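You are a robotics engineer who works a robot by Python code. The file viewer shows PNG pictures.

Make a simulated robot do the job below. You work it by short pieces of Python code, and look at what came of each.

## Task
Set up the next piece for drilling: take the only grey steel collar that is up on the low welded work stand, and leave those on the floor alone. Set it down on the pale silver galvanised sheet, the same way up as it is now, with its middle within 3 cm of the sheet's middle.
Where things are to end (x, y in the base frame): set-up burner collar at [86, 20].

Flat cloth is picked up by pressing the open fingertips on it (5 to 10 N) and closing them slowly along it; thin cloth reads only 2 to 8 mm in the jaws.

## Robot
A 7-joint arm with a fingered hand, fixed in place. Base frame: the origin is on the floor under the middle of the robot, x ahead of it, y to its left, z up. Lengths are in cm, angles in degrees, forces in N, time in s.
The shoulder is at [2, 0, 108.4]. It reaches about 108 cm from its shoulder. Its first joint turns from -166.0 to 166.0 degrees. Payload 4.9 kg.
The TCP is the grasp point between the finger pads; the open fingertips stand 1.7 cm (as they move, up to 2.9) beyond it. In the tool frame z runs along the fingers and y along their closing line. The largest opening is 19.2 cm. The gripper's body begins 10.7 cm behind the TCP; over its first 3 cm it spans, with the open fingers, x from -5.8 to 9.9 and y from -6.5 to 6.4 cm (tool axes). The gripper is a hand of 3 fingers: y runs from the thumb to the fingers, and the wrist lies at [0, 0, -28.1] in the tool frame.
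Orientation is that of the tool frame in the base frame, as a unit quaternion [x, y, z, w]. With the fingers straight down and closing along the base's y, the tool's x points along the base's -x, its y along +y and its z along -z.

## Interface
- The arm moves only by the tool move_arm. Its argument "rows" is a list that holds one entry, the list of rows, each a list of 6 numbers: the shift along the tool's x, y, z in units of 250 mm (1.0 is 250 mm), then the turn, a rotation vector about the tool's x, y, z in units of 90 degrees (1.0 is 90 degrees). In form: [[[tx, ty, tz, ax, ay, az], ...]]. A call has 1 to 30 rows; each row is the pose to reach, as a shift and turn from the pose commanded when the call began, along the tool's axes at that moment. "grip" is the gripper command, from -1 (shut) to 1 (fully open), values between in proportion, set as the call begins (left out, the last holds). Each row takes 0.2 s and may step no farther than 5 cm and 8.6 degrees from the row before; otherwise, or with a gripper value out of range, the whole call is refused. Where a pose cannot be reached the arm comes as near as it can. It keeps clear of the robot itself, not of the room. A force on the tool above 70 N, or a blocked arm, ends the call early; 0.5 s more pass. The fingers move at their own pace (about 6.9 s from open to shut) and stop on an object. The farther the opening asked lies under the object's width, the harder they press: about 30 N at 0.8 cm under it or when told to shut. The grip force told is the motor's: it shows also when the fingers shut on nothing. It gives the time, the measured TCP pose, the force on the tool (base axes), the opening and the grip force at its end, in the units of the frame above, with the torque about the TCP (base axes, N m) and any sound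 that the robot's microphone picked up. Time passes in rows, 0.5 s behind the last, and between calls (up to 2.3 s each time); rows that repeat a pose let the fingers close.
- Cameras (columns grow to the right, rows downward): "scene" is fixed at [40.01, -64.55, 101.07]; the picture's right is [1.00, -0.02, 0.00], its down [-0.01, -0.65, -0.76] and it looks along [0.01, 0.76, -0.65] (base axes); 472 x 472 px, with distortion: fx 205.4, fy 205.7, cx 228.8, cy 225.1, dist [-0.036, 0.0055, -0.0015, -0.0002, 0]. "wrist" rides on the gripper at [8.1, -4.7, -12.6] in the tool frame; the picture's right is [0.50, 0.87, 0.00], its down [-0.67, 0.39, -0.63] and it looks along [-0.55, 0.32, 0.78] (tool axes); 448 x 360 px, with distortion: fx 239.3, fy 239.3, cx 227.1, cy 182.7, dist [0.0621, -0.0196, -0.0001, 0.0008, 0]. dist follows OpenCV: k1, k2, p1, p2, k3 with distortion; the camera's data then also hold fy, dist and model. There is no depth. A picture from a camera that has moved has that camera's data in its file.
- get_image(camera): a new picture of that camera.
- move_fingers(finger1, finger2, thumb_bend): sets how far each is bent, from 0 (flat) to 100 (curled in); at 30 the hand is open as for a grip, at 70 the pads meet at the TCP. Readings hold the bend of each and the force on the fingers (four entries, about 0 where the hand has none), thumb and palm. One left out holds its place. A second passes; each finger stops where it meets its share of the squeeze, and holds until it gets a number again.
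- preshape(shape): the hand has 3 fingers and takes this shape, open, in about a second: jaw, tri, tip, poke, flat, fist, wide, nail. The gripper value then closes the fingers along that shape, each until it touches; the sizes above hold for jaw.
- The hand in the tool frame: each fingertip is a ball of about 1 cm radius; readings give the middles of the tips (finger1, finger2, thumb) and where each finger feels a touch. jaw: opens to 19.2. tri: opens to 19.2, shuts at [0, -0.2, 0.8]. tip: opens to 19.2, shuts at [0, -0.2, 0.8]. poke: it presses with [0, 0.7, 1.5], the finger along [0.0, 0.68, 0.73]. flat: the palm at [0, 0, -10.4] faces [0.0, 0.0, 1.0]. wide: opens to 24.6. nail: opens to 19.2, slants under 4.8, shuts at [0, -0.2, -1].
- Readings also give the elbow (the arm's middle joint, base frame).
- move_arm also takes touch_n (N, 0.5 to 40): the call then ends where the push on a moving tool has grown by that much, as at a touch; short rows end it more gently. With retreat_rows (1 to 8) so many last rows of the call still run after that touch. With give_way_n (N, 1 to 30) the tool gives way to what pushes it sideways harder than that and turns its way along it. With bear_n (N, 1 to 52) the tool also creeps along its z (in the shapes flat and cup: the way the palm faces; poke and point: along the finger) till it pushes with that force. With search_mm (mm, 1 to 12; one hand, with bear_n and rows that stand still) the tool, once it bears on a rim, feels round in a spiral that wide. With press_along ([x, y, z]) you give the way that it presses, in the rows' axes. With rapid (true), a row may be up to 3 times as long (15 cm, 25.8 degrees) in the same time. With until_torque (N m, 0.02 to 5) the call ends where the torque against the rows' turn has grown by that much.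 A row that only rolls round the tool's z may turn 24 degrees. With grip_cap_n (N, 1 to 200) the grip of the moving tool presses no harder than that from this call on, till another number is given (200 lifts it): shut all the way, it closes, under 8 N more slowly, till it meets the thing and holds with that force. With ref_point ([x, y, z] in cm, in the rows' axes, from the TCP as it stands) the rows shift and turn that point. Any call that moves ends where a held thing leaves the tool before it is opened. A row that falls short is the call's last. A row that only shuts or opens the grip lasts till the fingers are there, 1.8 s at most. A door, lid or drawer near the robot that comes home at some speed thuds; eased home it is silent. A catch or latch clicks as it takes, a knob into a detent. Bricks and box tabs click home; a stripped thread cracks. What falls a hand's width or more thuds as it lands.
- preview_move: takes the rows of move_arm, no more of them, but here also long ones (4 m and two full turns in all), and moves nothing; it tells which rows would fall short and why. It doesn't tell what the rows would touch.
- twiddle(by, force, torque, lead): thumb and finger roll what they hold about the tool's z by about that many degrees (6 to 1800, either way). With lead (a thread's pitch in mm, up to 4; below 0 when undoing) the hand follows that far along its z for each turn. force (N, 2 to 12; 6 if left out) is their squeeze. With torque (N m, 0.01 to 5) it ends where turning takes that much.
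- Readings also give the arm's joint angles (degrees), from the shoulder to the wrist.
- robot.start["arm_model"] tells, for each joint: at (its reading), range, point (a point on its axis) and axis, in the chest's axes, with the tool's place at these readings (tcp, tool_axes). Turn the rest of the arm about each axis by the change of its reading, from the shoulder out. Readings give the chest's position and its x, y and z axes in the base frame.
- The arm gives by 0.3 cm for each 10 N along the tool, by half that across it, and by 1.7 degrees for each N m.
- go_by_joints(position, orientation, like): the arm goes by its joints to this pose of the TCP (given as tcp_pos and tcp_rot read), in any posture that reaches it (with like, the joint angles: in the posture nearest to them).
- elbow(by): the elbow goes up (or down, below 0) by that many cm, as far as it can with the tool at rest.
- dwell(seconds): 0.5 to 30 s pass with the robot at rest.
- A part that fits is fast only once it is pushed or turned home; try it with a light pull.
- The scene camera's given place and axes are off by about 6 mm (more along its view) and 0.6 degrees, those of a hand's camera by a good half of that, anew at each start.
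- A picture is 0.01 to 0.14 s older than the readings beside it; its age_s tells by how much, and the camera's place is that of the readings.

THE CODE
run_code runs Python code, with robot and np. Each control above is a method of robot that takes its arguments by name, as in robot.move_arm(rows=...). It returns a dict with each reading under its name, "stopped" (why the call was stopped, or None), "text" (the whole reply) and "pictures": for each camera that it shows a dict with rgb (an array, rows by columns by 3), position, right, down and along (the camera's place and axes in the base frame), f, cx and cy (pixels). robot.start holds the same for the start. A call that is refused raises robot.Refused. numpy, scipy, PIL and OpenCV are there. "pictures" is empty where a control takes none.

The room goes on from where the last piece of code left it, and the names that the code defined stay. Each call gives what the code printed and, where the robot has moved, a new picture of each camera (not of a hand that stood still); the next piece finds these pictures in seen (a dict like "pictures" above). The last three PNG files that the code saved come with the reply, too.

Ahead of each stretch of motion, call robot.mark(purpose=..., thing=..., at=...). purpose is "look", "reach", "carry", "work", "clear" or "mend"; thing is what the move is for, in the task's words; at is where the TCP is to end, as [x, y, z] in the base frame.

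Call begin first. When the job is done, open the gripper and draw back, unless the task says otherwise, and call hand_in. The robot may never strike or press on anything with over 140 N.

Request:
begin()

```text
The code runs in /workdir/runs/start0.
time_s: 0.0
tcp_pos: [57.9, -1.84, 67.38]
tcp_rot: [0.0, 1.0, 0.0, 0.0]
contact_force: [0.8, 0.7, 0.0]
ft_torque: [-0.01, -0.01, 0.02]
grip_width: 19.2
gripper_force: 0.0
shape: jaw
bend: [30.0, 30.0, 30.0]
finger forces: [0.0, 0.0, 0.1, 0.1, 0.0, 0.0]
fingertips: [[9.08, 5.27, 0.85], [-9.09, 5.3, 0.74], [0.0, -10.6, 0.85]]
joint angles: [-5.1, 37.8, 22.0, 86.3, 0.0, 33.8, -84.9]
elbow: [30.9, 2.53, 128.43]
chest position: [-0.0, -0.05, 108.39]
chest axes: [[1.0, 0.0, -0.0001], [0.0, 1.0, 0.0], [0.0001, 0.0, 1.0]]
at 0 s; pictures: scene, wrist
```

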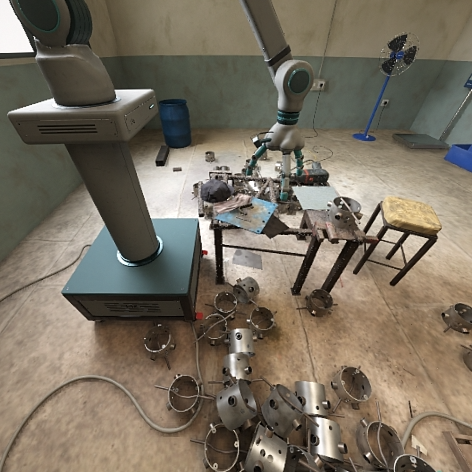

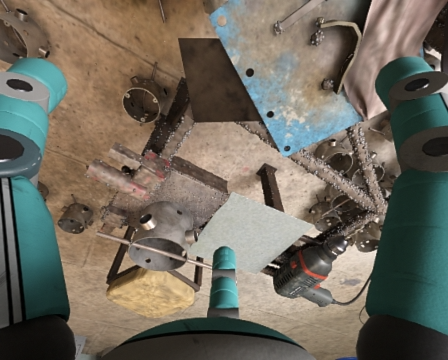

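```python
from PIL import Image
import cv2
print(robot.start.keys())
P=robot.start['pictures']
for k,v in P.items():
    print(k,{a:b for a,b in v.items() if a!='rgb'})
print(robot.start['arm_model'])
def crop(p,box,s,name):
    im=Image.fromarray(np.array(p['rgb'],dtype=np.uint8)).crop(box)
    im=im.resize((im.width*s,im.height*s),Image.BICUBIC); im.save(name)
crop(P['scene'],(280,160,400,280),8,'a.png')
crop(P['wrist'],(80,160,260,320),6,'b.png')
crop(P['wrist'],(0,0,448,360),3,'c.png')
```

```text
dict_keys(['stopped', 'text', 'time_s', 'tcp_pos', 'tcp_rot', 'contact_force', 'ft_torque', 'grip_width', 'gripper_force', 'shape', 'bend', 'finger forces', 'fingertips', 'joint angles', 'elbow', 'chest position', 'chest axes', 'pictures', 'arm_model'])
scene {'position': array([ 40.01, -64.55, 101.07]), 'right': array([ 0.9999, -0.0156,  0.    ]), 'down': array([-0.0102, -0.6532, -0.7571]), 'along': array([ 0.0118,  0.757 , -0.6533]), 'f': 205.4, 'cx': 228.8, 'cy': 225.1, 'fy': 205.7, 'dist': array([-0.036 ,  0.0055, -0.0015, -0.0002,  0.    ]), 'model': 'radial', 'age_s': 0.098}
wrist {'position': array([49.73, -6.54, 79.93]), 'right': array([-4.995e-01,  8.663e-01,  3.000e-04]), 'down': array([0.6709, 0.3866, 0.6328]), 'along': array([ 0.5481,  0.3164, -0.7743]), 'f': 239.3, 'cx': 227.1, 'cy': 182.7, 'fy': 239.3, 'dist': array([ 0.0621, -0.0196, -0.0001,  0.0008,  0.    ]), 'model': 'radial', 'age_s': 0.097}
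{'at': [-5.07, 37.81, 22.04, 86.3, 0.0, 33.84, -84.93], 'range': [[-164.0, 164.0], [-84.0, 118.0], [-26.0, 95.0], [2.0, 147.0], [-164.0, 164.0], [-115.0, 115.0], [-172.0, 172.0]], 'point': [[1.99, 0.0, -17.32], [1.99, 0.0, 0.02], [13.04, 0.98, 14.31], [30.6, 2.53, 19.97], [41.35, 3.49, 10.98], [57.85, -1.9, -12.81], [57.85, -1.9, -19.81]], 'axis': [[0.0001, 0.0, -1.0], [-0.0884, 0.9961, 0.0], [-0.0884, 0.9961, 0.0], [-0.0884, 0.9961, 0.0], [0.5548, 0.0492, -0.8305], [-0.0884, 0.9961, 0.0], [0.0002, 0.0, -1.0]], 'slides': [False, False, False, False, False, False, False], 'tcp': [57.85, -1.9, -40.92], 'tool_axes': [[-1.0, 0.0, -0.0002], [0.0, 1.0, 0.0], [0.0002, 0.0, -1.0]]}
at 0 s; pictures: a.png, b.png, c.png
```

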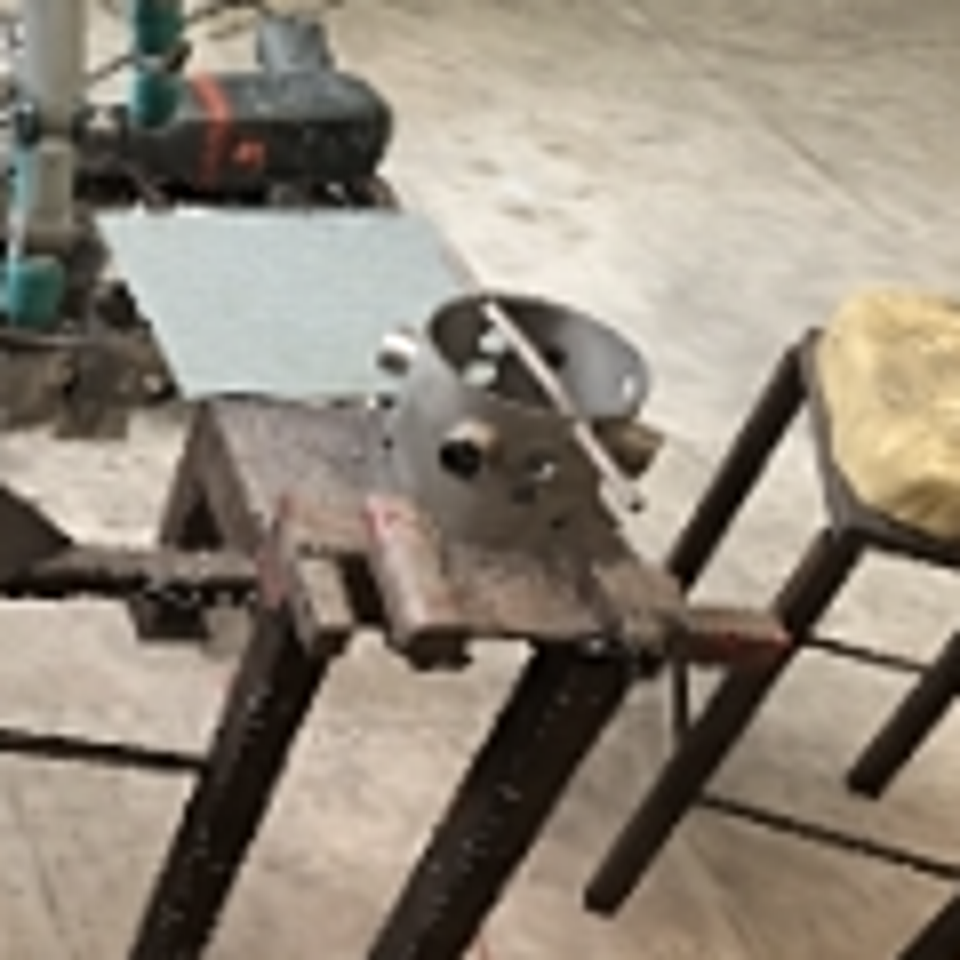

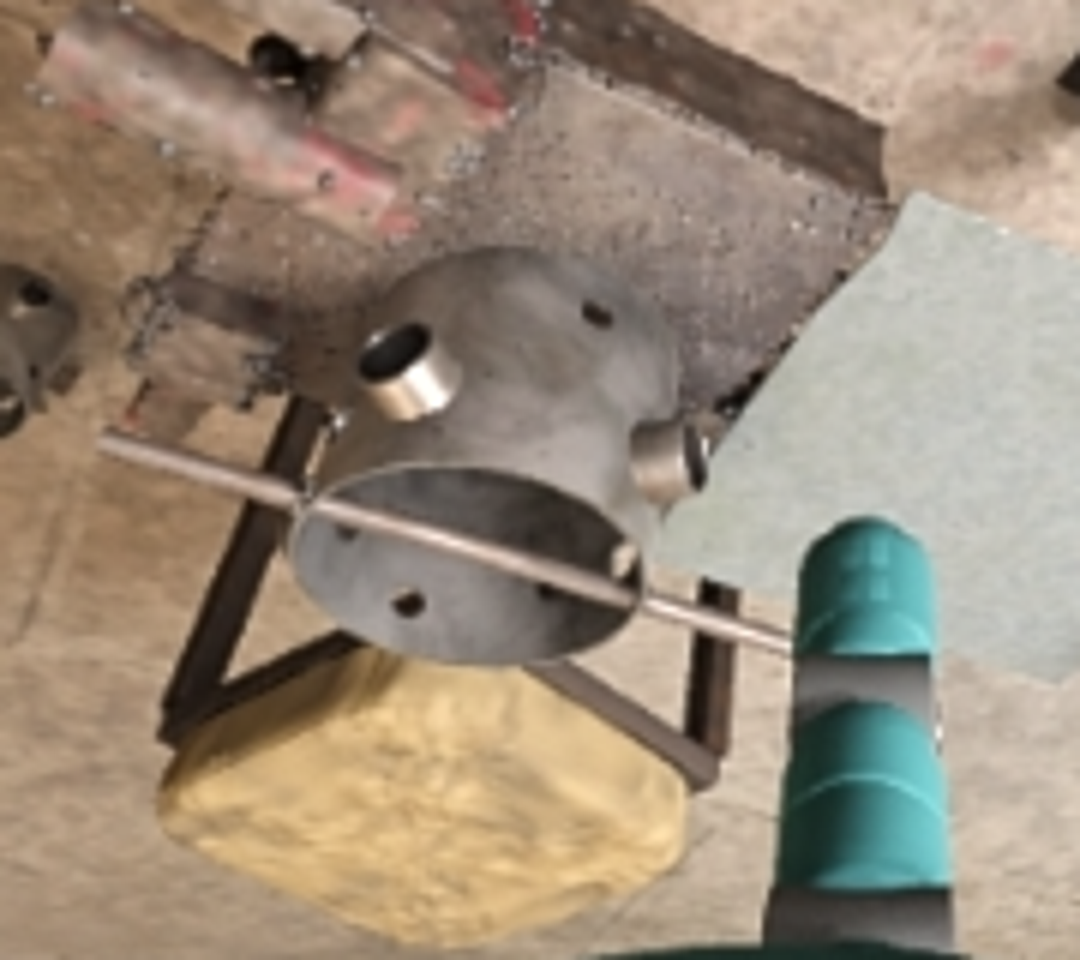

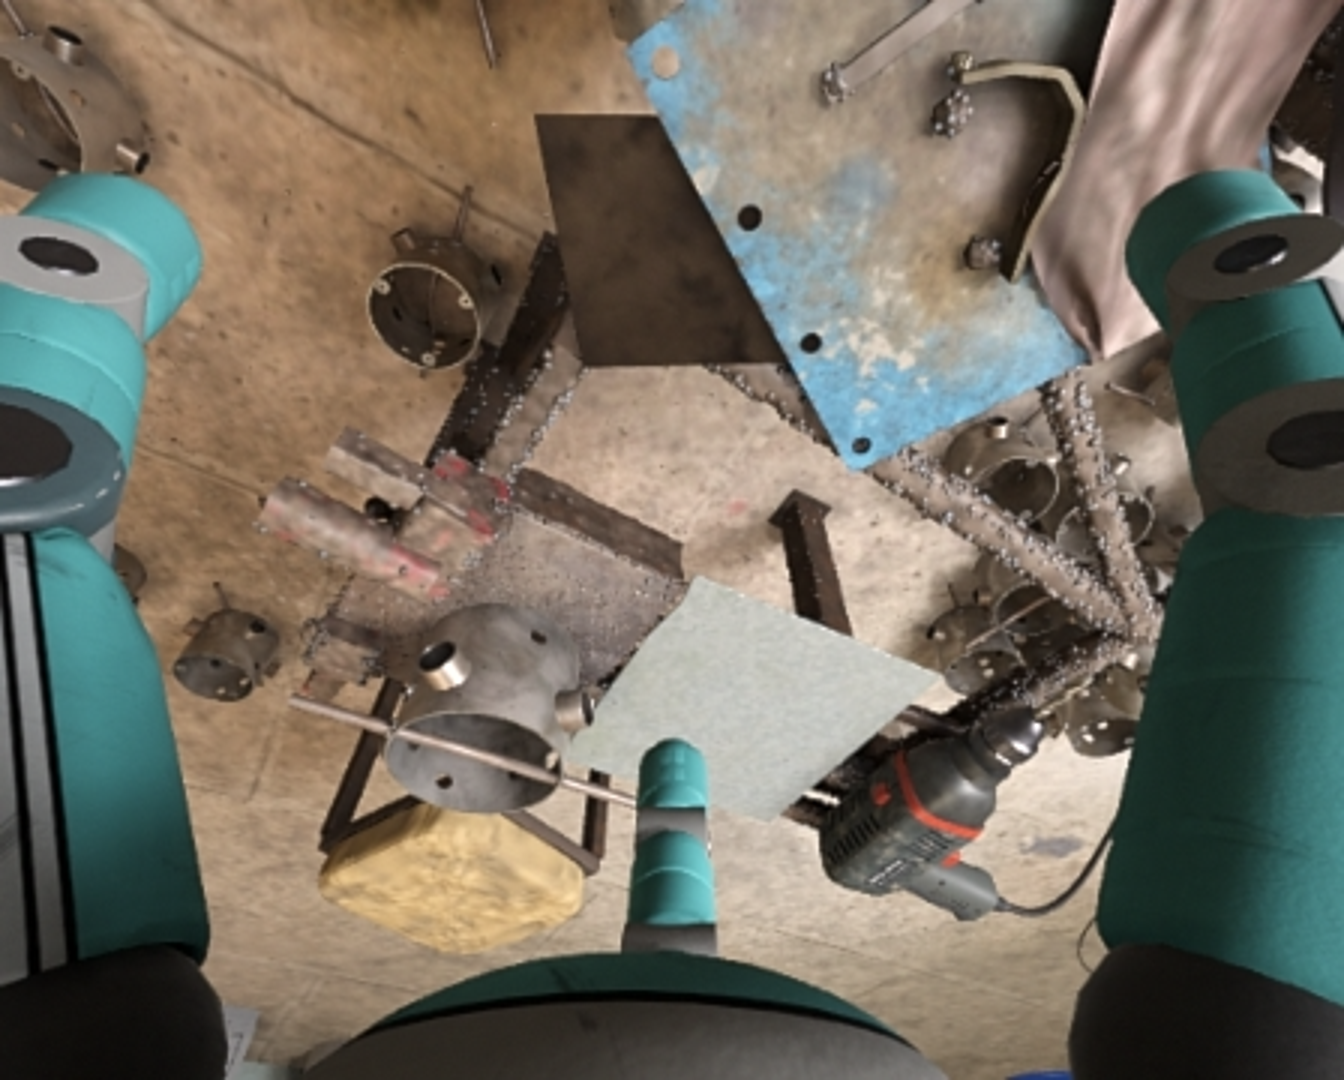

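```python
from scipy.spatial.transform import Rotation as Rot
def K(p): return np.array([[p['f'],0,p['cx']],[0,p.get('fy',p['f']),p['cy']],[0,0,1.]])
def Rc(p): return np.array([p['right'],p['down'],p['along']],float)
def ray(p,uv):
    n=cv2.undistortPoints(np.array([[uv]],float),K(p),np.array(p['dist'],float))[0,0]
    d=Rc(p).T@np.array([n[0],n[1],1.]); return np.array(p['position'],float),d/np.linalg.norm(d)
def proj(p,X):
    X=np.atleast_2d(np.array(X,float)); Y=(X-p['position'])@Rc(p).T
    return cv2.projectPoints(Y,np.zeros(3),np.zeros(3),K(p),np.array(p['dist'],float))[0][:,0]
def onz(p,uv,z):
    o,d=ray(p,uv); return o+d*(z-o[2])/d[2]
def tri(*obs):
    A=np.zeros((3,3));b=np.zeros(3);rs=[ray(p,uv) for p,uv in obs]
    for o,d in rs:
        M=np.eye(3)-np.outer(d,d);A+=M;b+=M@o
    X=np.linalg.solve(A,b)
    return X.round(2),[round(float(np.linalg.norm(np.cross(X-o,d))),2) for o,d in rs]
S0=P['scene'];W0=P['wrist']
sa=lambda x,y:(280+x/8-.5,160+y/8-.5)
wb=lambda x,y:(80+x/6-.5,160+y/6-.5)
wc=lambda x,y:(x/3-.5,y/3-.5)
print('sheet near-left',tri((S0,sa(185,398)),(W0,wb(918,192))))
print('sheet far-left',tri((S0,sa(97,213)),(W0,wc(940,677))))
print('sheet far-right',tri((S0,sa(412,210)),(W0,wc(770,822))))
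print('rod end',tri((S0,sa(637,508)),(W0,wb(102,440))))
print('stub',tri((S0,sa(460,457)),(W0,wb(394,352))))
print('stub2',tri((S0,sa(388,352)),(W0,wb(697,455))))
print('rod rim near',tri((S0,sa(575,420)),(W0,wb(308,500))))
print('rod rim far',tri((S0,sa(488,305)),(W0,wb(640,600))))
crop(S0,(320,185,376,241),18,'a.png')
crop(S0,(130,260,400,472),4,'b.png')
```

```text
sheet near-left (array([74.36,  8.88, 46.71]), [0.17, 0.17])
sheet far-left (array([73.5 , 27.04, 47.79]), [0.06, 0.06])
sheet far-right (array([94.33, 27.55, 47.64]), [0.02, 0.02])
rod end (array([88.1 , -9.34, 53.87]), [0.14, 0.14])
stub (array([83.01, -3.34, 52.05]), [0.09, 0.09])
stub2 (array([83.29,  6.16, 51.68]), [0.16, 0.16])
rod rim near (array([87.53, -3.72, 54.42]), [0.03, 0.03])
rod rim far (array([87.93,  6.65, 54.11]), [0.02, 0.02])
at 0 s; pictures: a.png, b.png
```

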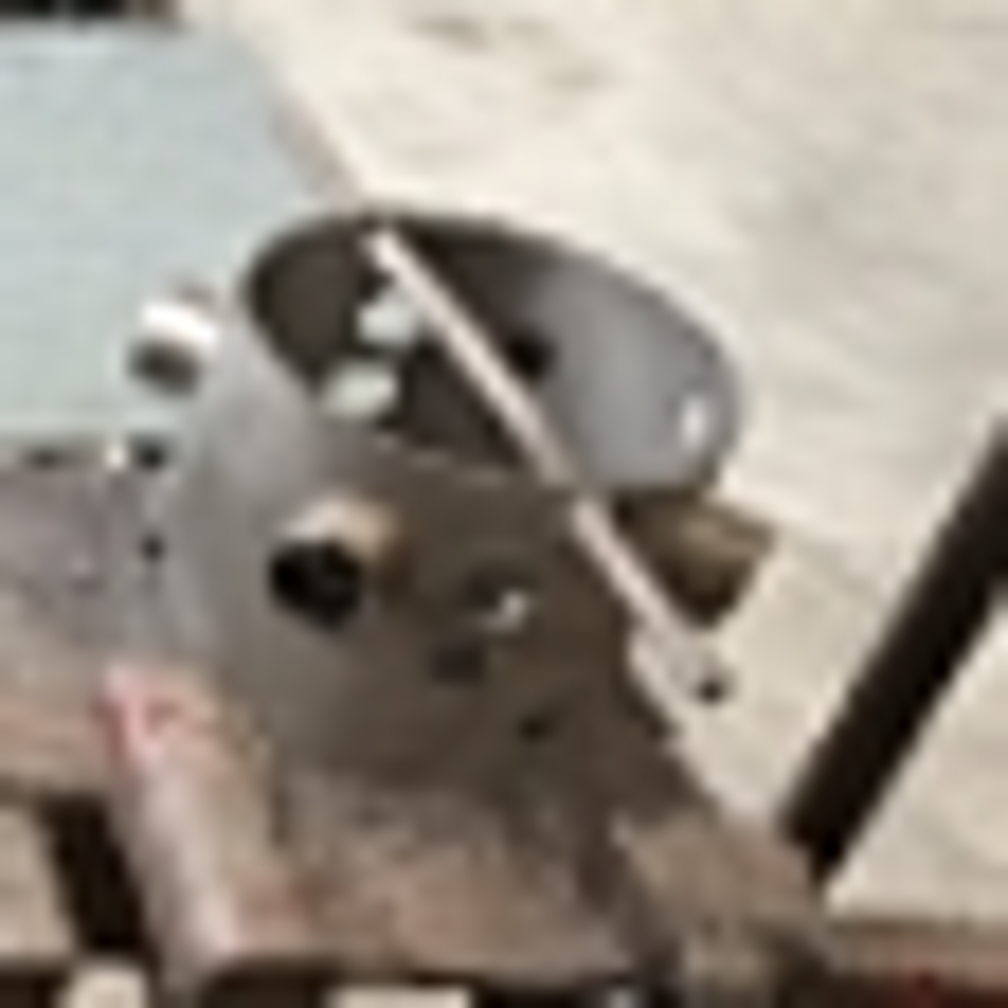

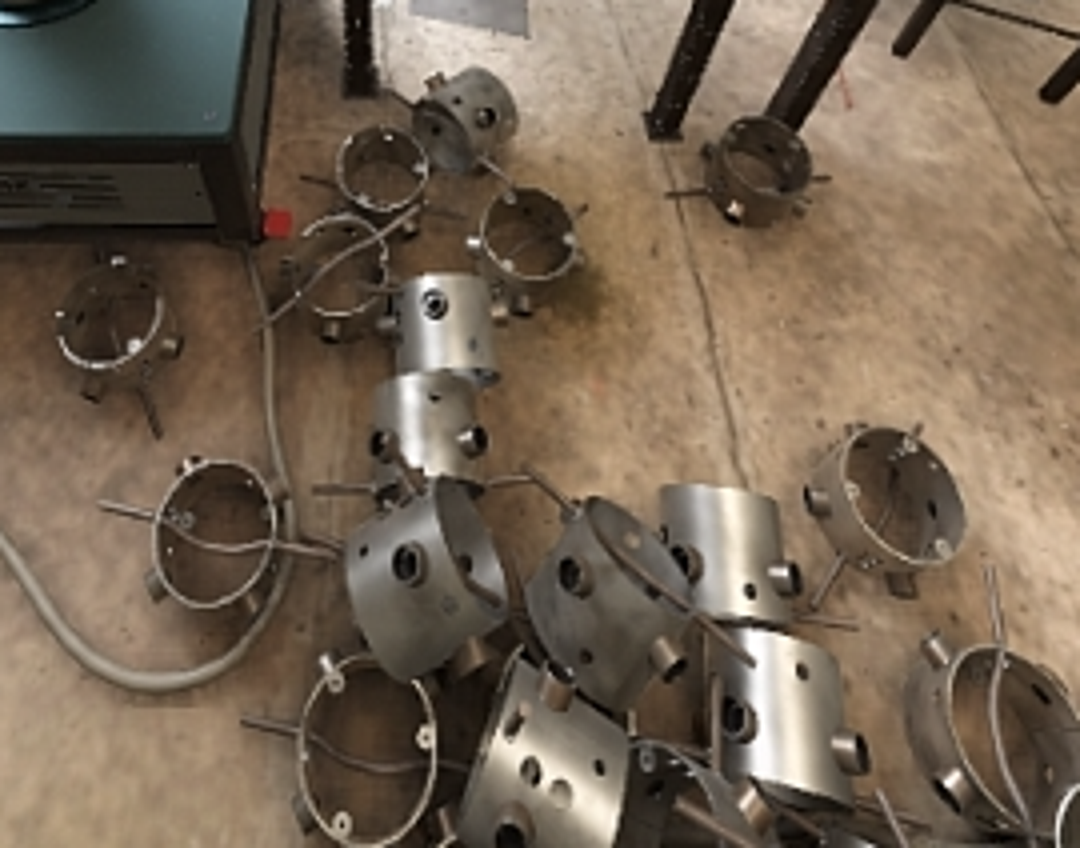

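```python
from scipy.optimize import least_squares
from PIL import ImageDraw
sb=lambda x,y:(320+x/18-.5,185+y/18-.5)
rimW=[wb(*q) for q in [(290,545),(312,498),(360,472),(420,464),(490,470),(560,490),(615,525),(645,575),(625,625),(570,655),(500,665),(420,657),(350,630),(305,590)]]
rimS=[sb(*q) for q in [(243,290),(280,238),(370,213),(480,225),(590,258),(690,325),(742,410),(715,480),(640,495),(520,475),(400,440),(290,365)]]
def res(x):
    r=[]
    for p,pts in ((W0,rimW),(S0,rimS)):
        for uv in pts:
            X=onz(p,uv,x[2]); r.append(np.hypot(X[0]-x[0],X[1]-x[1])-x[3])
    return r
f=least_squares(res,[87.7,1.5,54.3,5.3]);print(f.x,np.round(f.fun,2))
def circ(c,r,z,n=60):
    t=np.linspace(0,2*np.pi,n);return np.c_[c[0]+r*np.cos(t),c[1]+r*np.sin(t),np.full(n,z)]
def over(p,box,s,name,lines=(),pts=()):
    im=Image.fromarray(np.array(p['rgb'],dtype=np.uint8)).crop(box)
    im=im.resize((im.width*s,im.height*s),Image.BICUBIC);d=ImageDraw.Draw(im)
    T=lambda X:[tuple(q) for q in (proj(p,X)+.5-np.array(box[:2]))*s]
    for X,c in lines: d.line(T(X),fill=c,width=1)
    for X,c in pts:
        for q in T(X): d.ellipse([q[0]-3,q[1]-3,q[0]+3,q[1]+3],outline=c)
    im.save(name)
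cx,cy,cz,cr=f.x
L=[(circ((cx,cy),cr,cz),'red'),(circ((cx,cy),cr,46.5),'lime'),(circ((cx,cy),cr,45),'blue')]
over(S0,(280,160,400,280),8,'a.png',L,[([[86,20,47.3]],'red')])
over(W0,(80,160,340,320),5,'b.png',L,[([[86,20,47.3]],'red')])
for z in (46.5,47,47.5):
    print(z,[onz(W0,uv,z).round(1) for uv in (wb(918,192),wc(940,677),wc(770,822),wb(645,560))],[onz(S0,uv,z).round(1) for uv in (sa(185,398),sa(97,213),sa(412,210))])
```

```text
[88.04991148  1.30912258 54.76352296  5.13293316] [-0.05  0.03  0.03 -0.09 -0.19 -0.13 -0.07  0.04  0.02 -0.04 -0.09 -0.03
 -0.01 -0.05  0.18  0.18  0.23  0.02 -0.02 -0.27 -0.12  0.41  0.35 -0.13
 -0.07 -0.14]
46.5 [array([74.7,  9. , 46.5]), array([74.4, 28.3, 46.5]), array([95.9, 28.7, 46.5]), array([96.6,  9.6, 46.5])] [array([74.3,  9. , 46.5]), array([74.4, 29.3, 46.5]), array([95.5, 29.6, 46.5])]
47 [array([74.3,  8.8, 47. ]), array([74. , 27.8, 47. ]), array([95.2, 28.2, 47. ]), array([95.9,  9.3, 47. ])] [array([74. ,  8.3, 47. ]), array([74.1, 28.5, 47. ]), array([95. , 28.7, 47. ])]
47.5 [array([74. ,  8.6, 47.5]), array([73.6, 27.3, 47.5]), array([94.5, 27.7, 47.5]), array([95.2,  9.1, 47.5])] [array([73.7,  7.7, 47.5]), array([73.8, 27.6, 47.5]), array([94.5, 27.8, 47.5])]
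at 0 s; pictures: a.png, b.png
```

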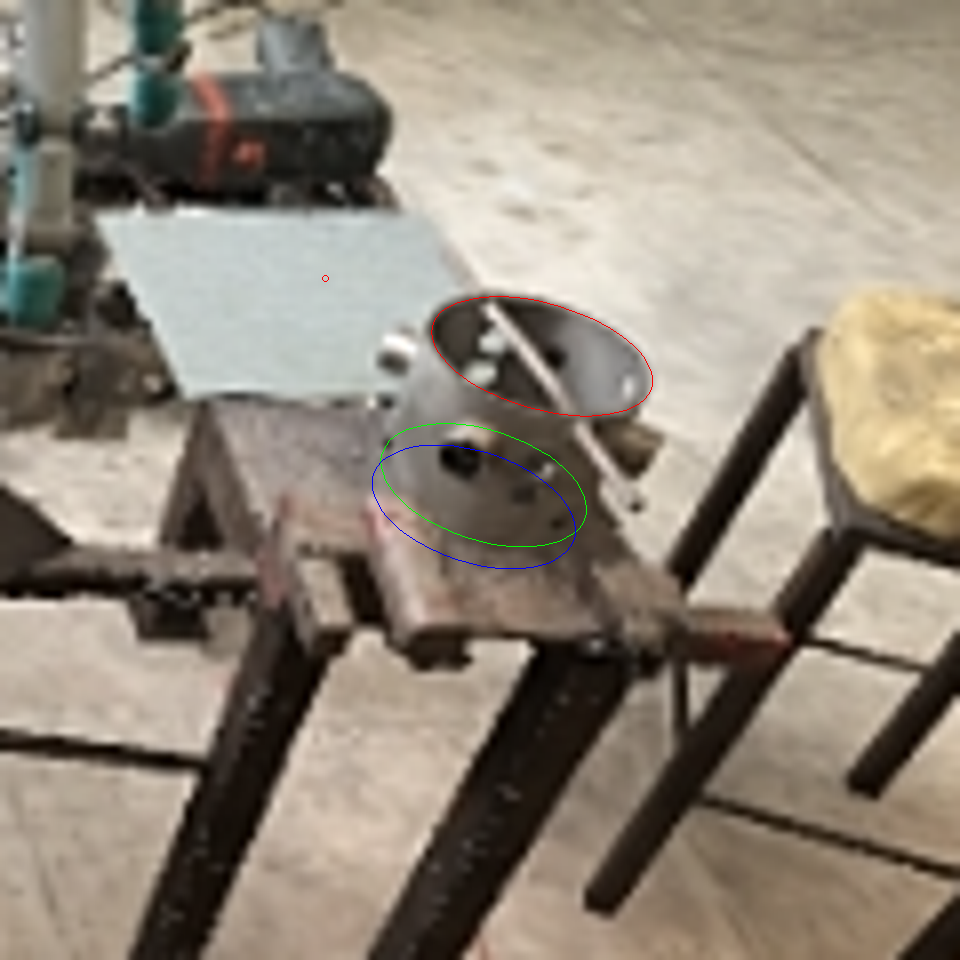

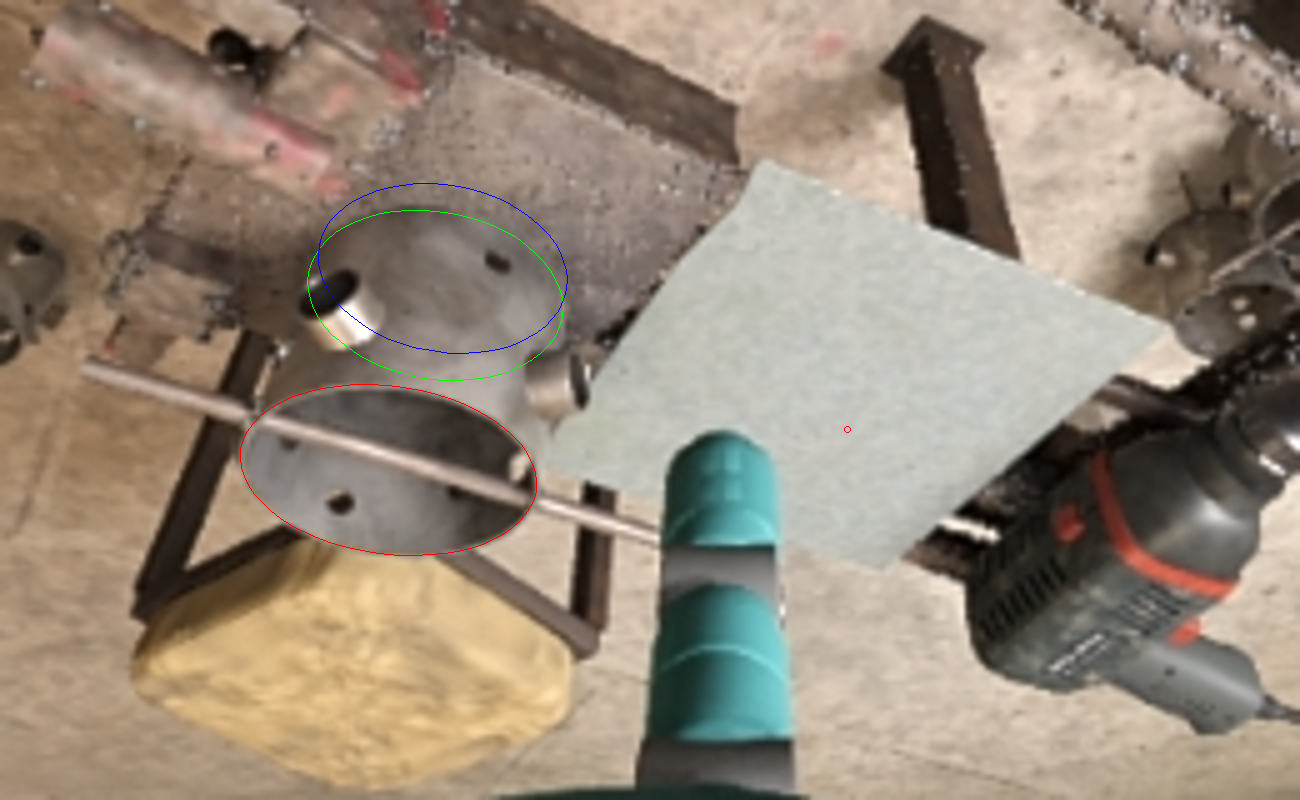

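```python
C=np.array([cx,cy])
def cyl(p,uv,r,far,c=None):
    c=C if c is None else c
    o,d=ray(p,uv);q=o[:2]-c;a=d[:2]@d[:2];b=q@d[:2];D=b*b-a*(q@q-r*r)
    if D<0: return None
    t=(-b+(1 if far else -1)*np.sqrt(D))/a;X=o+t*d
    return round(np.degrees(np.arctan2(X[1]-c[1],X[0]-c[0]))%360),round(X[2],1)
for q in [(407,603),(545,590),(348,535),(625,558)]: print('W in',q,cyl(W0,wb(*q),4.9,True))
for q in [(530,350),(385,315),(360,390),(695,420)]: print('S in',q,cyl(S0,sb(*q),4.9,True))
for q in [(500,603),(460,660),(535,725),(350,540)]: print('S out',q,cyl(S0,sb(*q),5.1,False))
print('stub3',onz(S0,sb(745,580),51.9))
# finger joints from the wrist picture
R0=Rot.from_quat(robot.start['tcp_rot']);T0=np.array(robot.start['tcp_pos'])
def infinger(p,uv,ang,off,R,T):
    o,d=ray(p,uv);o=R.inv().apply(o-T);d=R.inv().apply(d)
    u=np.array([np.cos(ang),np.sin(ang),0]);n=np.array([-u[1],u[0],0]);n*=np.sign(o@n)
    X=o+d*(off-o@n)/(d@n);return round(X@u,2),round(X[2],2)
print('thumb',infinger(W0,wc(58,255),-np.pi/2,1.1,R0,T0),infinger(W0,wc(10,442),-np.pi/2,1.2,R0,T0))
print('f1',infinger(W0,wc(1250,254),np.pi/6,1.1,R0,T0),infinger(W0,wc(1325,440),np.pi/6,1.2,R0,T0))
print(proj(W0,T0+R0.apply(robot.start['fingertips']))*3)
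crop(S0,(230,100,330,210),9,'a.png')
def ori(tilt,yaw=0,roll=0):
    a=np.radians(tilt)
    z=np.array([np.sin(a),0,-np.cos(a)]);y=np.array([np.cos(a),0,np.sin(a)]);x=np.cross(y,z)
    return Rot.from_euler('z',yaw,degrees=True)*Rot.from_matrix(np.c_[x,y,z])*Rot.from_euler('z',roll,degrees=True)
def row(T0,R0,T,R): return list(R0.inv().apply(np.array(T)-T0)/25)+list((R0.inv()*R).as_rotvec()/(np.pi/2))
for t in (0,20,24,26,28,30,33):
    r=robot.preview_move(rows=[[row(T0,R0,[86,1.3,53],ori(t))]])
    print(t,r['text'])
```

```text
W in (407, 603) (352, np.float64(53.3))
W in (545, 590) (43, np.float64(52.2))
W in (348, 535) (319, np.float64(52.3))
W in (625, 558) (83, np.float64(52.3))
S in (530, 350) (46, np.float64(52.2))
S in (385, 315) (84, np.float64(52.2))
S in (360, 390) (82, np.float64(50.1))
S in (695, 420) (352, np.float64(53.2))
S out (500, 603) (259, np.float64(51.5))
S out (460, 660) (256, np.float64(49.9))
S out (535, 725) (284, np.float64(48.0))
S out (350, 540) (222, np.float64(52.0))
stub3 [92.52074553 -3.46184884 51.9       ]
thumb (np.float64(10.38), np.float64(-2.23)) (np.float64(8.74), np.float64(-5.87))
f1 (np.float64(10.01), np.float64(-1.64)) (np.float64(8.57), np.float64(-5.7))
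[[1198.9256503   250.04617099]
 [ 682.54010504  769.75978295]
 [ 157.24812728  246.98993898]]
0 would fall short: row 1 (row 1: the arm is stretched; short by 9.2 cm and 26.0 degrees; no clear posture reaches the last pose from here)
fingertips at the last pose, as now bent (base frame): [[91.3, 10.3, 52.3], [91.3, -7.9, 52.3], [75.4, 1.2, 52.3]]
20 would fall short: row 1 (row 1: the arm is stretched; short by 0.7 cm and 2.0 degrees; no clear posture reaches the last pose from here; it does with the tool turned by [0.0, -30.0, 0.0] degrees about the base axes)
fingertips at the last pose, as now bent (base frame): [[91.2, 10.3, 54.1], [91.2, -7.9, 54.1], [76.3, 1.2, 48.7]]
24 every row is in reach
fingertips at the last pose, as now bent (base frame): [[91.1, 10.3, 54.5], [91.1, -7.9, 54.5], [76.6, 1.2, 48.0]]
26 every row is in reach
fingertips at the last pose, as now bent (base frame): [[91.1, 10.3, 54.7], [91.1, -7.9, 54.7], [76.8, 1.2, 47.7]]
28 every row is in reach
fingertips at the last pose, as now bent (base frame): [[91.0, 10.3, 54.8], [91.0, -7.9, 54.8], [77.0, 1.2, 47.4]]
30 every row is in reach
fingertips at the last pose, as now bent (base frame): [[91.0, 10.3, 55.0], [91.0, -7.9, 55.0], [77.2, 1.2, 47.1]]
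33 every row is in reach
fingertips at the last pose, as now bent (base frame): [[90.8, 10.3, 55.3], [90.8, -7.9, 55.3], [77.5, 1.2, 46.6]]
at 0 s; pictures: scene, wrist, a.png
```

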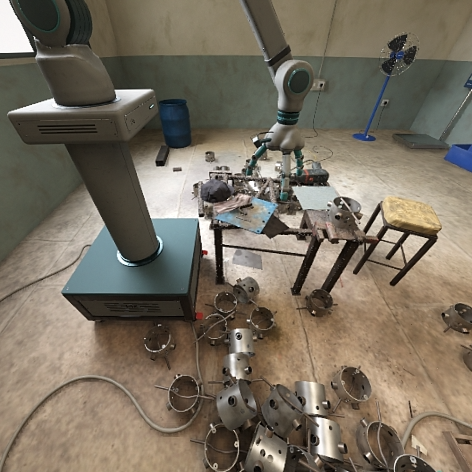

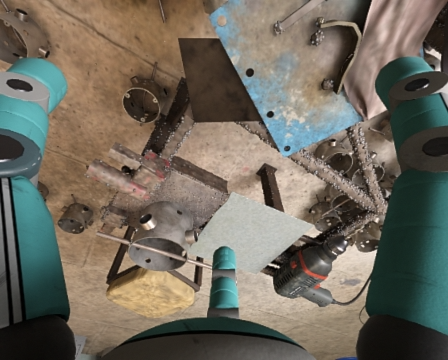

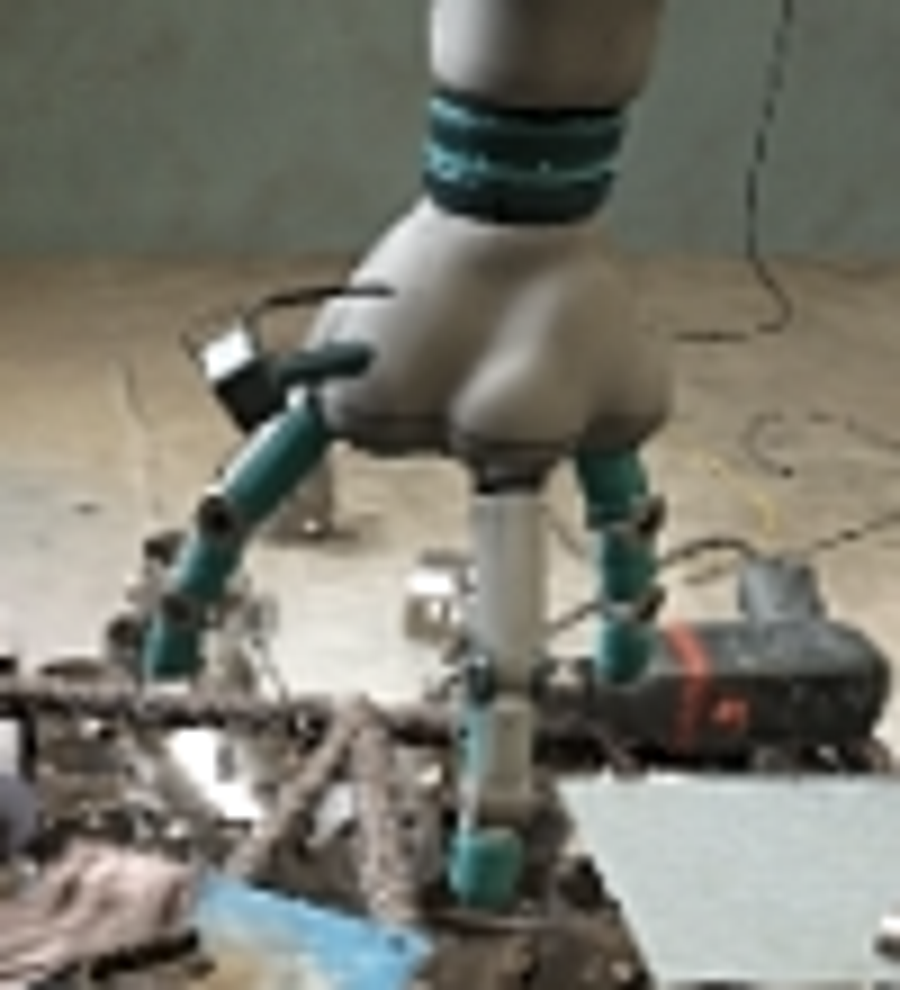

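```python
cmdT,cmdR=T0.copy(),R0
def show(r):
    print({k:r[k] for k in r if k not in('pictures','text','chest position','chest axes')})
def run(poses,**kw):
    global cmdT,cmdR
    r=robot.move_arm(rows=[[[float(v) for v in row(cmdT,cmdR,T,R)] for T,R in poses]],**kw)
    if r['stopped']: cmdT,cmdR=np.array(r['tcp_pos']),Rot.from_quat(r['tcp_rot'])
    else: cmdT,cmdR=np.array(poses[-1][0],float),poses[-1][1]
    show(r);return r
sm=lambda s:s*s*(3-2*s)
def bez(ctrl,Ra,Rb,n):
    out=[];rv=(Ra.inv()*Rb).as_rotvec()
    for i in range(1,n+1):
        s=sm(i/n);q=[np.array(c,float) for c in ctrl]
        while len(q)>1:q=[a*(1-s)+b*s for a,b in zip(q,q[1:])]
        out.append((q[0],Ra*Rot.from_rotvec(rv*s)))
    return out
RG=ori(25.5);TG=np.array([86.48,1.31,53.15])
pre=TG-8*RG.apply([0,0,1]);print(pre)
poses=bez([cmdT,[77,1,68],pre],cmdR,RG,19)
pv=robot.preview_move(rows=[[row(cmdT,cmdR,T,R) for T,R in poses+[(TG,RG)]]])['text'];print(pv)
if 'every row' in pv:
    robot.mark(purpose='reach',thing='grey steel collar on the work stand',at=pre.round(1).tolist())
    r1=run(poses,grip=0.45)
```

```text
[83.03591123  1.31       60.37068227]
every row is in reach
fingertips at the last pose, as now bent (base frame): [[91.6, 10.4, 54.8], [91.6, -7.8, 54.8], [77.2, 1.3, 47.9]]
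{'stopped': None, 'time_s': 4.3, 'tcp_pos': [83.02, 1.32, 60.27], 'tcp_rot': [0.69, 0.69, 0.154, 0.154], 'contact_force': [-0.2, -0.8, -0.9], 'ft_torque': [0.0, 0.01, -0.01], 'grip_width': 13.41, 'gripper_force': 0.1, 'shape': 'jaw', 'bend': [41.0, 41.0, 42.0], 'finger forces': [0.0, 0.1, 0.1, 0.0, 0.0, 0.1], 'fingertips': [[6.78, 3.95, 0.7], [-6.83, 3.92, 0.67], [-0.07, -7.95, 0.74]], 'joint angles': [-6.7, 70.4, 14.3, 50.3, -8.2, 20.1, 13.6], 'elbow': [37.08, 4.22, 112.09], "joints allow a turn about the tool's z of": [160.0, -180.0]}
at 4 s; pictures: scene, wrist
```

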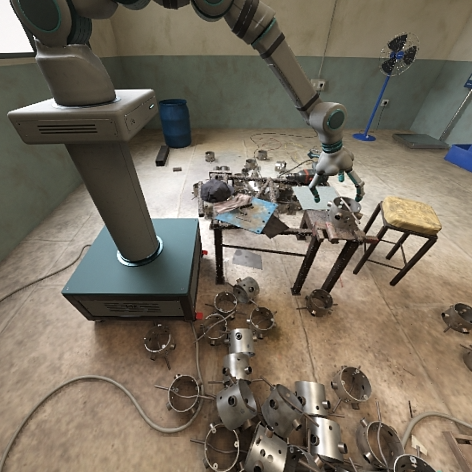

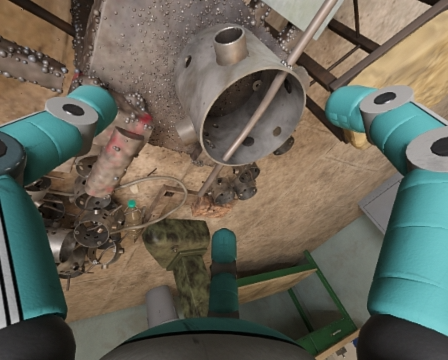

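```python
W1=seen['wrist'];S1=seen['scene']
L=[(circ((cx,cy),cr,cz),'red'),(circ((cx,cy),cr,46.5),'lime')]
over(W1,(140,0,360,220),5,'a.png',L)
crop(W1,(0,0,220,220),5,'b.png')
crop(S1,(280,150,400,270),8,'c.png')
```

```text
at 4 s; pictures: a.png, b.png, c.png
```

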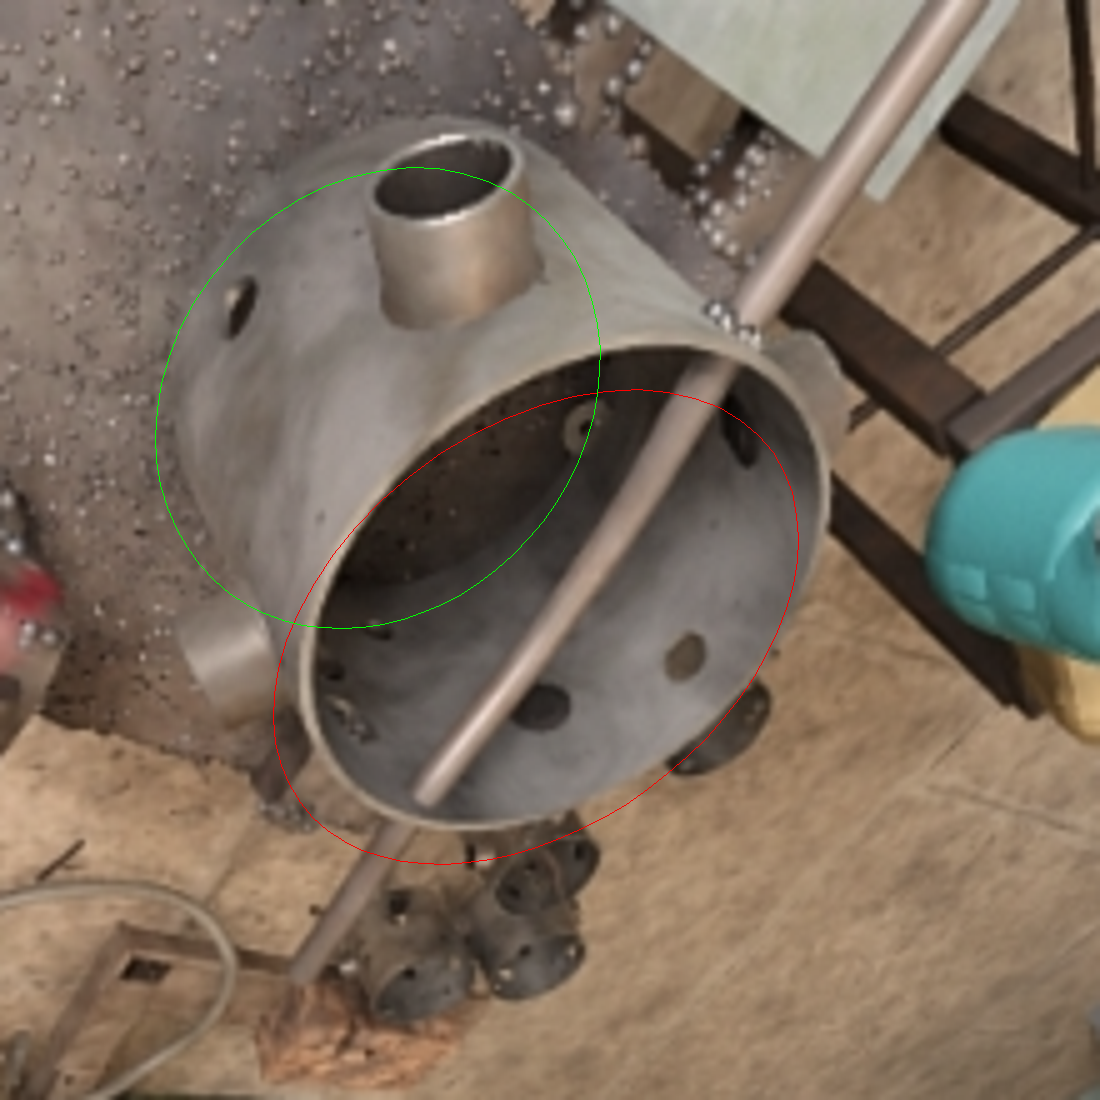

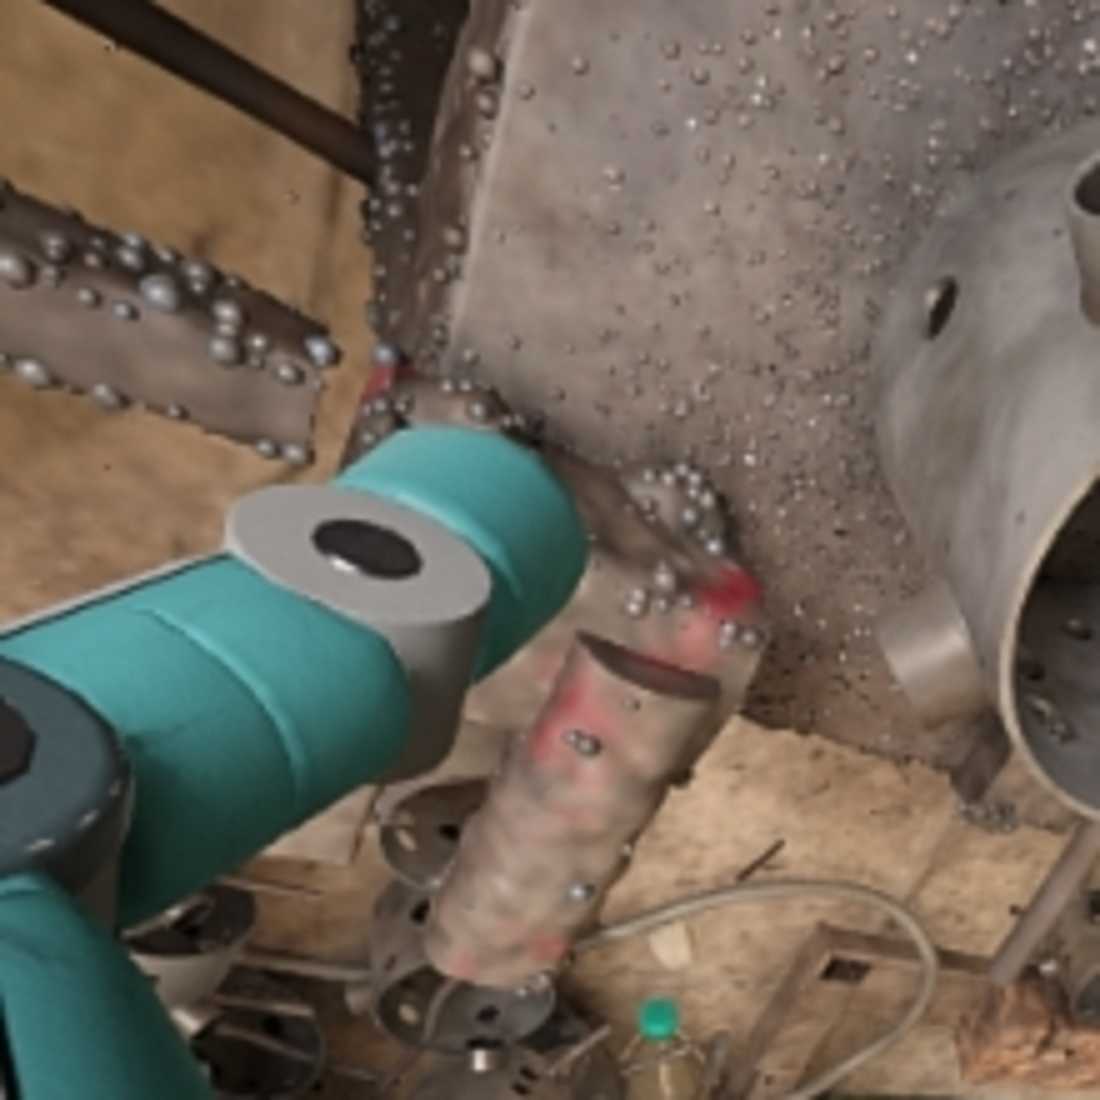

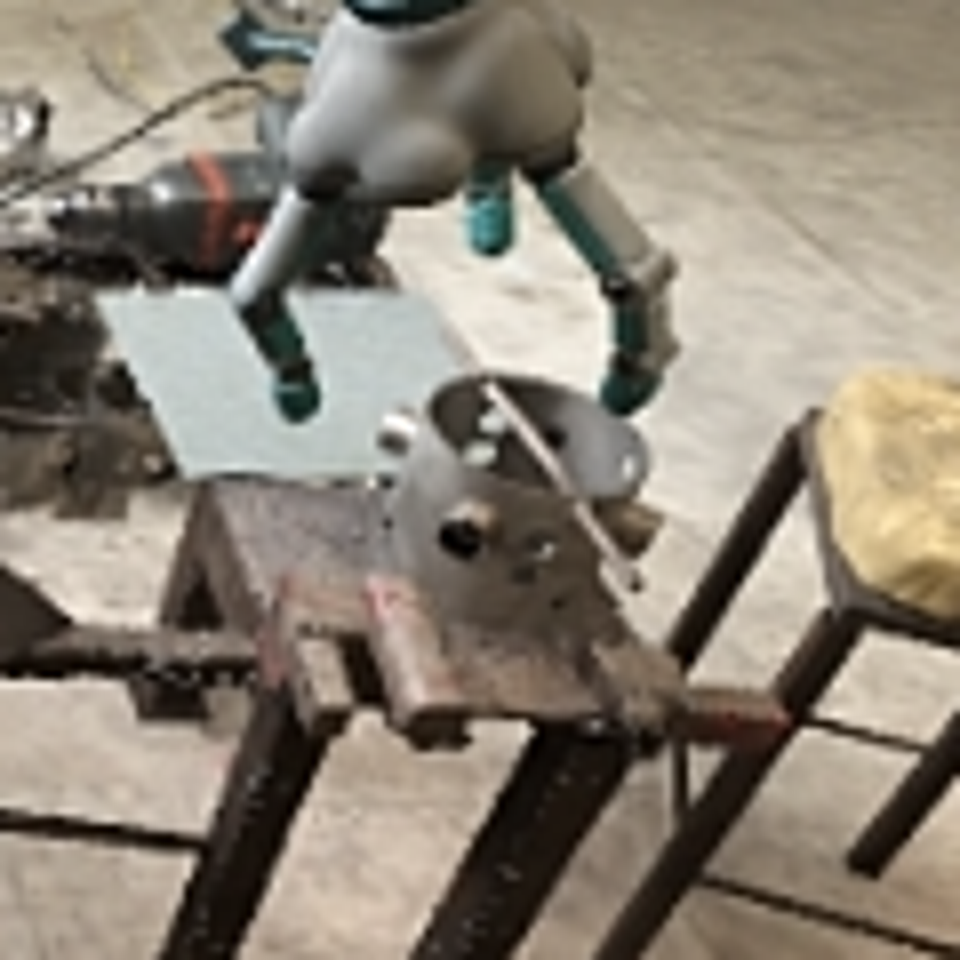

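```python
w1a=lambda x,y:(140+x/5-.5,y/5-.5); w1b=lambda x,y:(x/5-.5,y/5-.5); sc=lambda x,y:(280+x/8-.5,150+y/8-.5)
T1=np.array(r1['tcp_pos']);R1=Rot.from_quat(r1['tcp_rot'])
tips1=T1+R1.apply(r1['fingertips']);tips0=T0+R0.apply(robot.start['fingertips'])
def adj(p,e):
    q=dict(p);M=Rc(p);q['position']=np.array(p['position'])+M.T@e[:3]
    M=Rot.from_rotvec(np.radians(e[3:])).as_matrix()@M;q['right'],q['down'],q['along']=M;return q
pts={'stub134':[('W1',w1a(445,180)),('W0',wb(697,455)),('S',sa(388,352))],
'lowhole':[('W1',w1a(240,307)),('W0',wb(596,314)),('S',sb(150,545))],
'h352':[('W1',w1a(685,657)),('W0',wb(407,603)),('S',sb(695,420))],
'h317':[('W1',w1a(541,707)),('W0',wb(347,531))],
'h44':[('W1',w1a(738,432)),('W0',wb(548,586)),('S',sb(530,350))],
'rodend':[('W1',w1a(298,978)),('W0',wb(102,440)),('S',sa(637,508))],
'rodnear':[('W1',w1a(425,800)),('W0',wb(315,503))],
'rodfar':[('W1',w1a(735,335)),('W0',wb(640,600))],
'stub223':[('W0',wb(394,352)),('S',sa(460,457))],
'shNL':[('W0',wb(918,192)),('S',sa(185,398))],'shFL':[('W0',wc(940,677)),('S',sa(97,213))],'shFR':[('W0',wc(770,822)),('S',sa(412,210))],
'shNR':[('W1',w1a(878,203)),('W0',wb(645,560))]}
rimW1=[w1a(*q) for q in [(299,690),(310,605),(360,510),(440,420),(540,362),(660,338),(760,355),(815,420),(831,495),(805,595),(740,695),(660,768),(560,818),(460,832),(370,808),(318,755)]]
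def res(x):
    cam={'S':adj(S0,x[:6]),'W0':adj(W0,x[6:12]),'W1':adj(W1,x[6:12])}
    r=list(x[:6]/np.array([.5,.5,.9,.45,.45,.45]))+list(x[6:12]/np.array([.3,.3,.45,.3,.3,.3]))
    c=x[12:16]
    for k,P_,s in (('W0',rimW,.12),('S',rimS,.25),('W1',rimW1,.05)):
        for uv in P_:
            X=onz(cam[k],uv,c[2]);r.append((np.hypot(*(X[:2]-c[:2]))-c[3])/s)
    for i,(n,o) in enumerate(pts.items()):
        for k,uv in o: r+=list((proj(cam[k],x[16+3*i:19+3*i])[0]-uv)/.8)
    for X,uv in zip(tips1,[sc(490,233),sc(622,392),sc(297,400)]): r+=list((proj(cam['S'],X)[0]-uv)/.6)
    for k,X,U in (('W1',tips1[0],[w1a(*q) for q in[(926,548),(935,505),(940,590)]]),('W1',tips1[2],[w1b(*q) for q in[(587,540),(575,495),(545,460)]]),('W0',tips0[1],[wb(*q) for q in[(868,517),(825,532),(802,570),(910,535),(932,575)]])):
        for uv in U:
            o,d=ray(cam[k],uv);r.append((np.linalg.norm(np.cross(X-o,d))-1.0)/.12)
    return r
c0={'S':S0,'W0':W0,'W1':W1}
x0=np.r_[np.zeros(12),cx,cy,cz,cr,np.concatenate([tri(*[(c0[k],uv) for k,uv in o])[0] for o in pts.values()])]
F=least_squares(res,x0);x=F.x
print(F.cost,len(F.fun),x[:6].round(2),x[6:12].round(2),x[12:16].round(2))
for i,n in enumerate(pts):
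    X=x[16+3*i:19+3*i];d=X[:2]-x[12:14];print(n,x0[16+3*i:19+3*i],X.round(2),round(np.degrees(np.arctan2(d[1],d[0]))%360),np.hypot(*d).round(2))
eS,eW=x[:6],x[6:12];cx,cy,cz,cr=x[12:16]
L=[(circ((cx,cy),cr,cz),'red'),(circ((cx,cy),cr,46.5),'lime'),(circ((cx,cy),cr,45.5),'blue')]
over(adj(W1,eW),(140,0,360,220),5,'a.png',L)
over(adj(W0,eW),(80,160,340,320),5,'b.png',L)
```

```text
25.249173387491474 133 [ 0.24  0.23  0.15  0.25 -0.34  0.25] [ 0.46 -0.08  0.35  0.29  0.33 -0.07] [89.22  1.81 54.    5.31]
stub134 [83.74  6.58 51.3 ] [84.49  6.65 50.98] 134 6.77
lowhole [83.07  2.58 48.04] [83.92  2.63 47.35] 171 5.36
h352 [93.5   1.11 52.74] [94.27  1.13 52.35] 352 5.1
h317 [92.45 -1.76 51.36] [92.46 -1.57 51.46] 314 4.69
h44 [91.97  5.27 51.67] [92.81  5.39 51.1 ] 45 5.08
rodend [88.44 -9.15 53.58] [89.02 -9.16 53.38] 269 10.97
rodnear [88.96 -3.36 53.32] [89.08 -3.16 53.44] 268 4.97
rodfar [88.91  7.11 53.26] [88.97  7.18 53.46] 93 5.38
stub223 [83.01 -3.34 52.05] [84.19 -2.93 51.15] 223 6.91
shNL [74.36  8.88 46.71] [75.65  9.84 45.33] 149 15.77
shFL [73.5  27.04 47.79] [75.16 29.33 45.7 ] 117 30.91
shFR [94.33 27.55 47.64] [96.22 29.03 46.36] 76 28.11
shNR [96.89  9.82 46.1 ] [96.69  9.75 46.55] 47 10.91
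at 4 s; pictures: a.png, b.png
```

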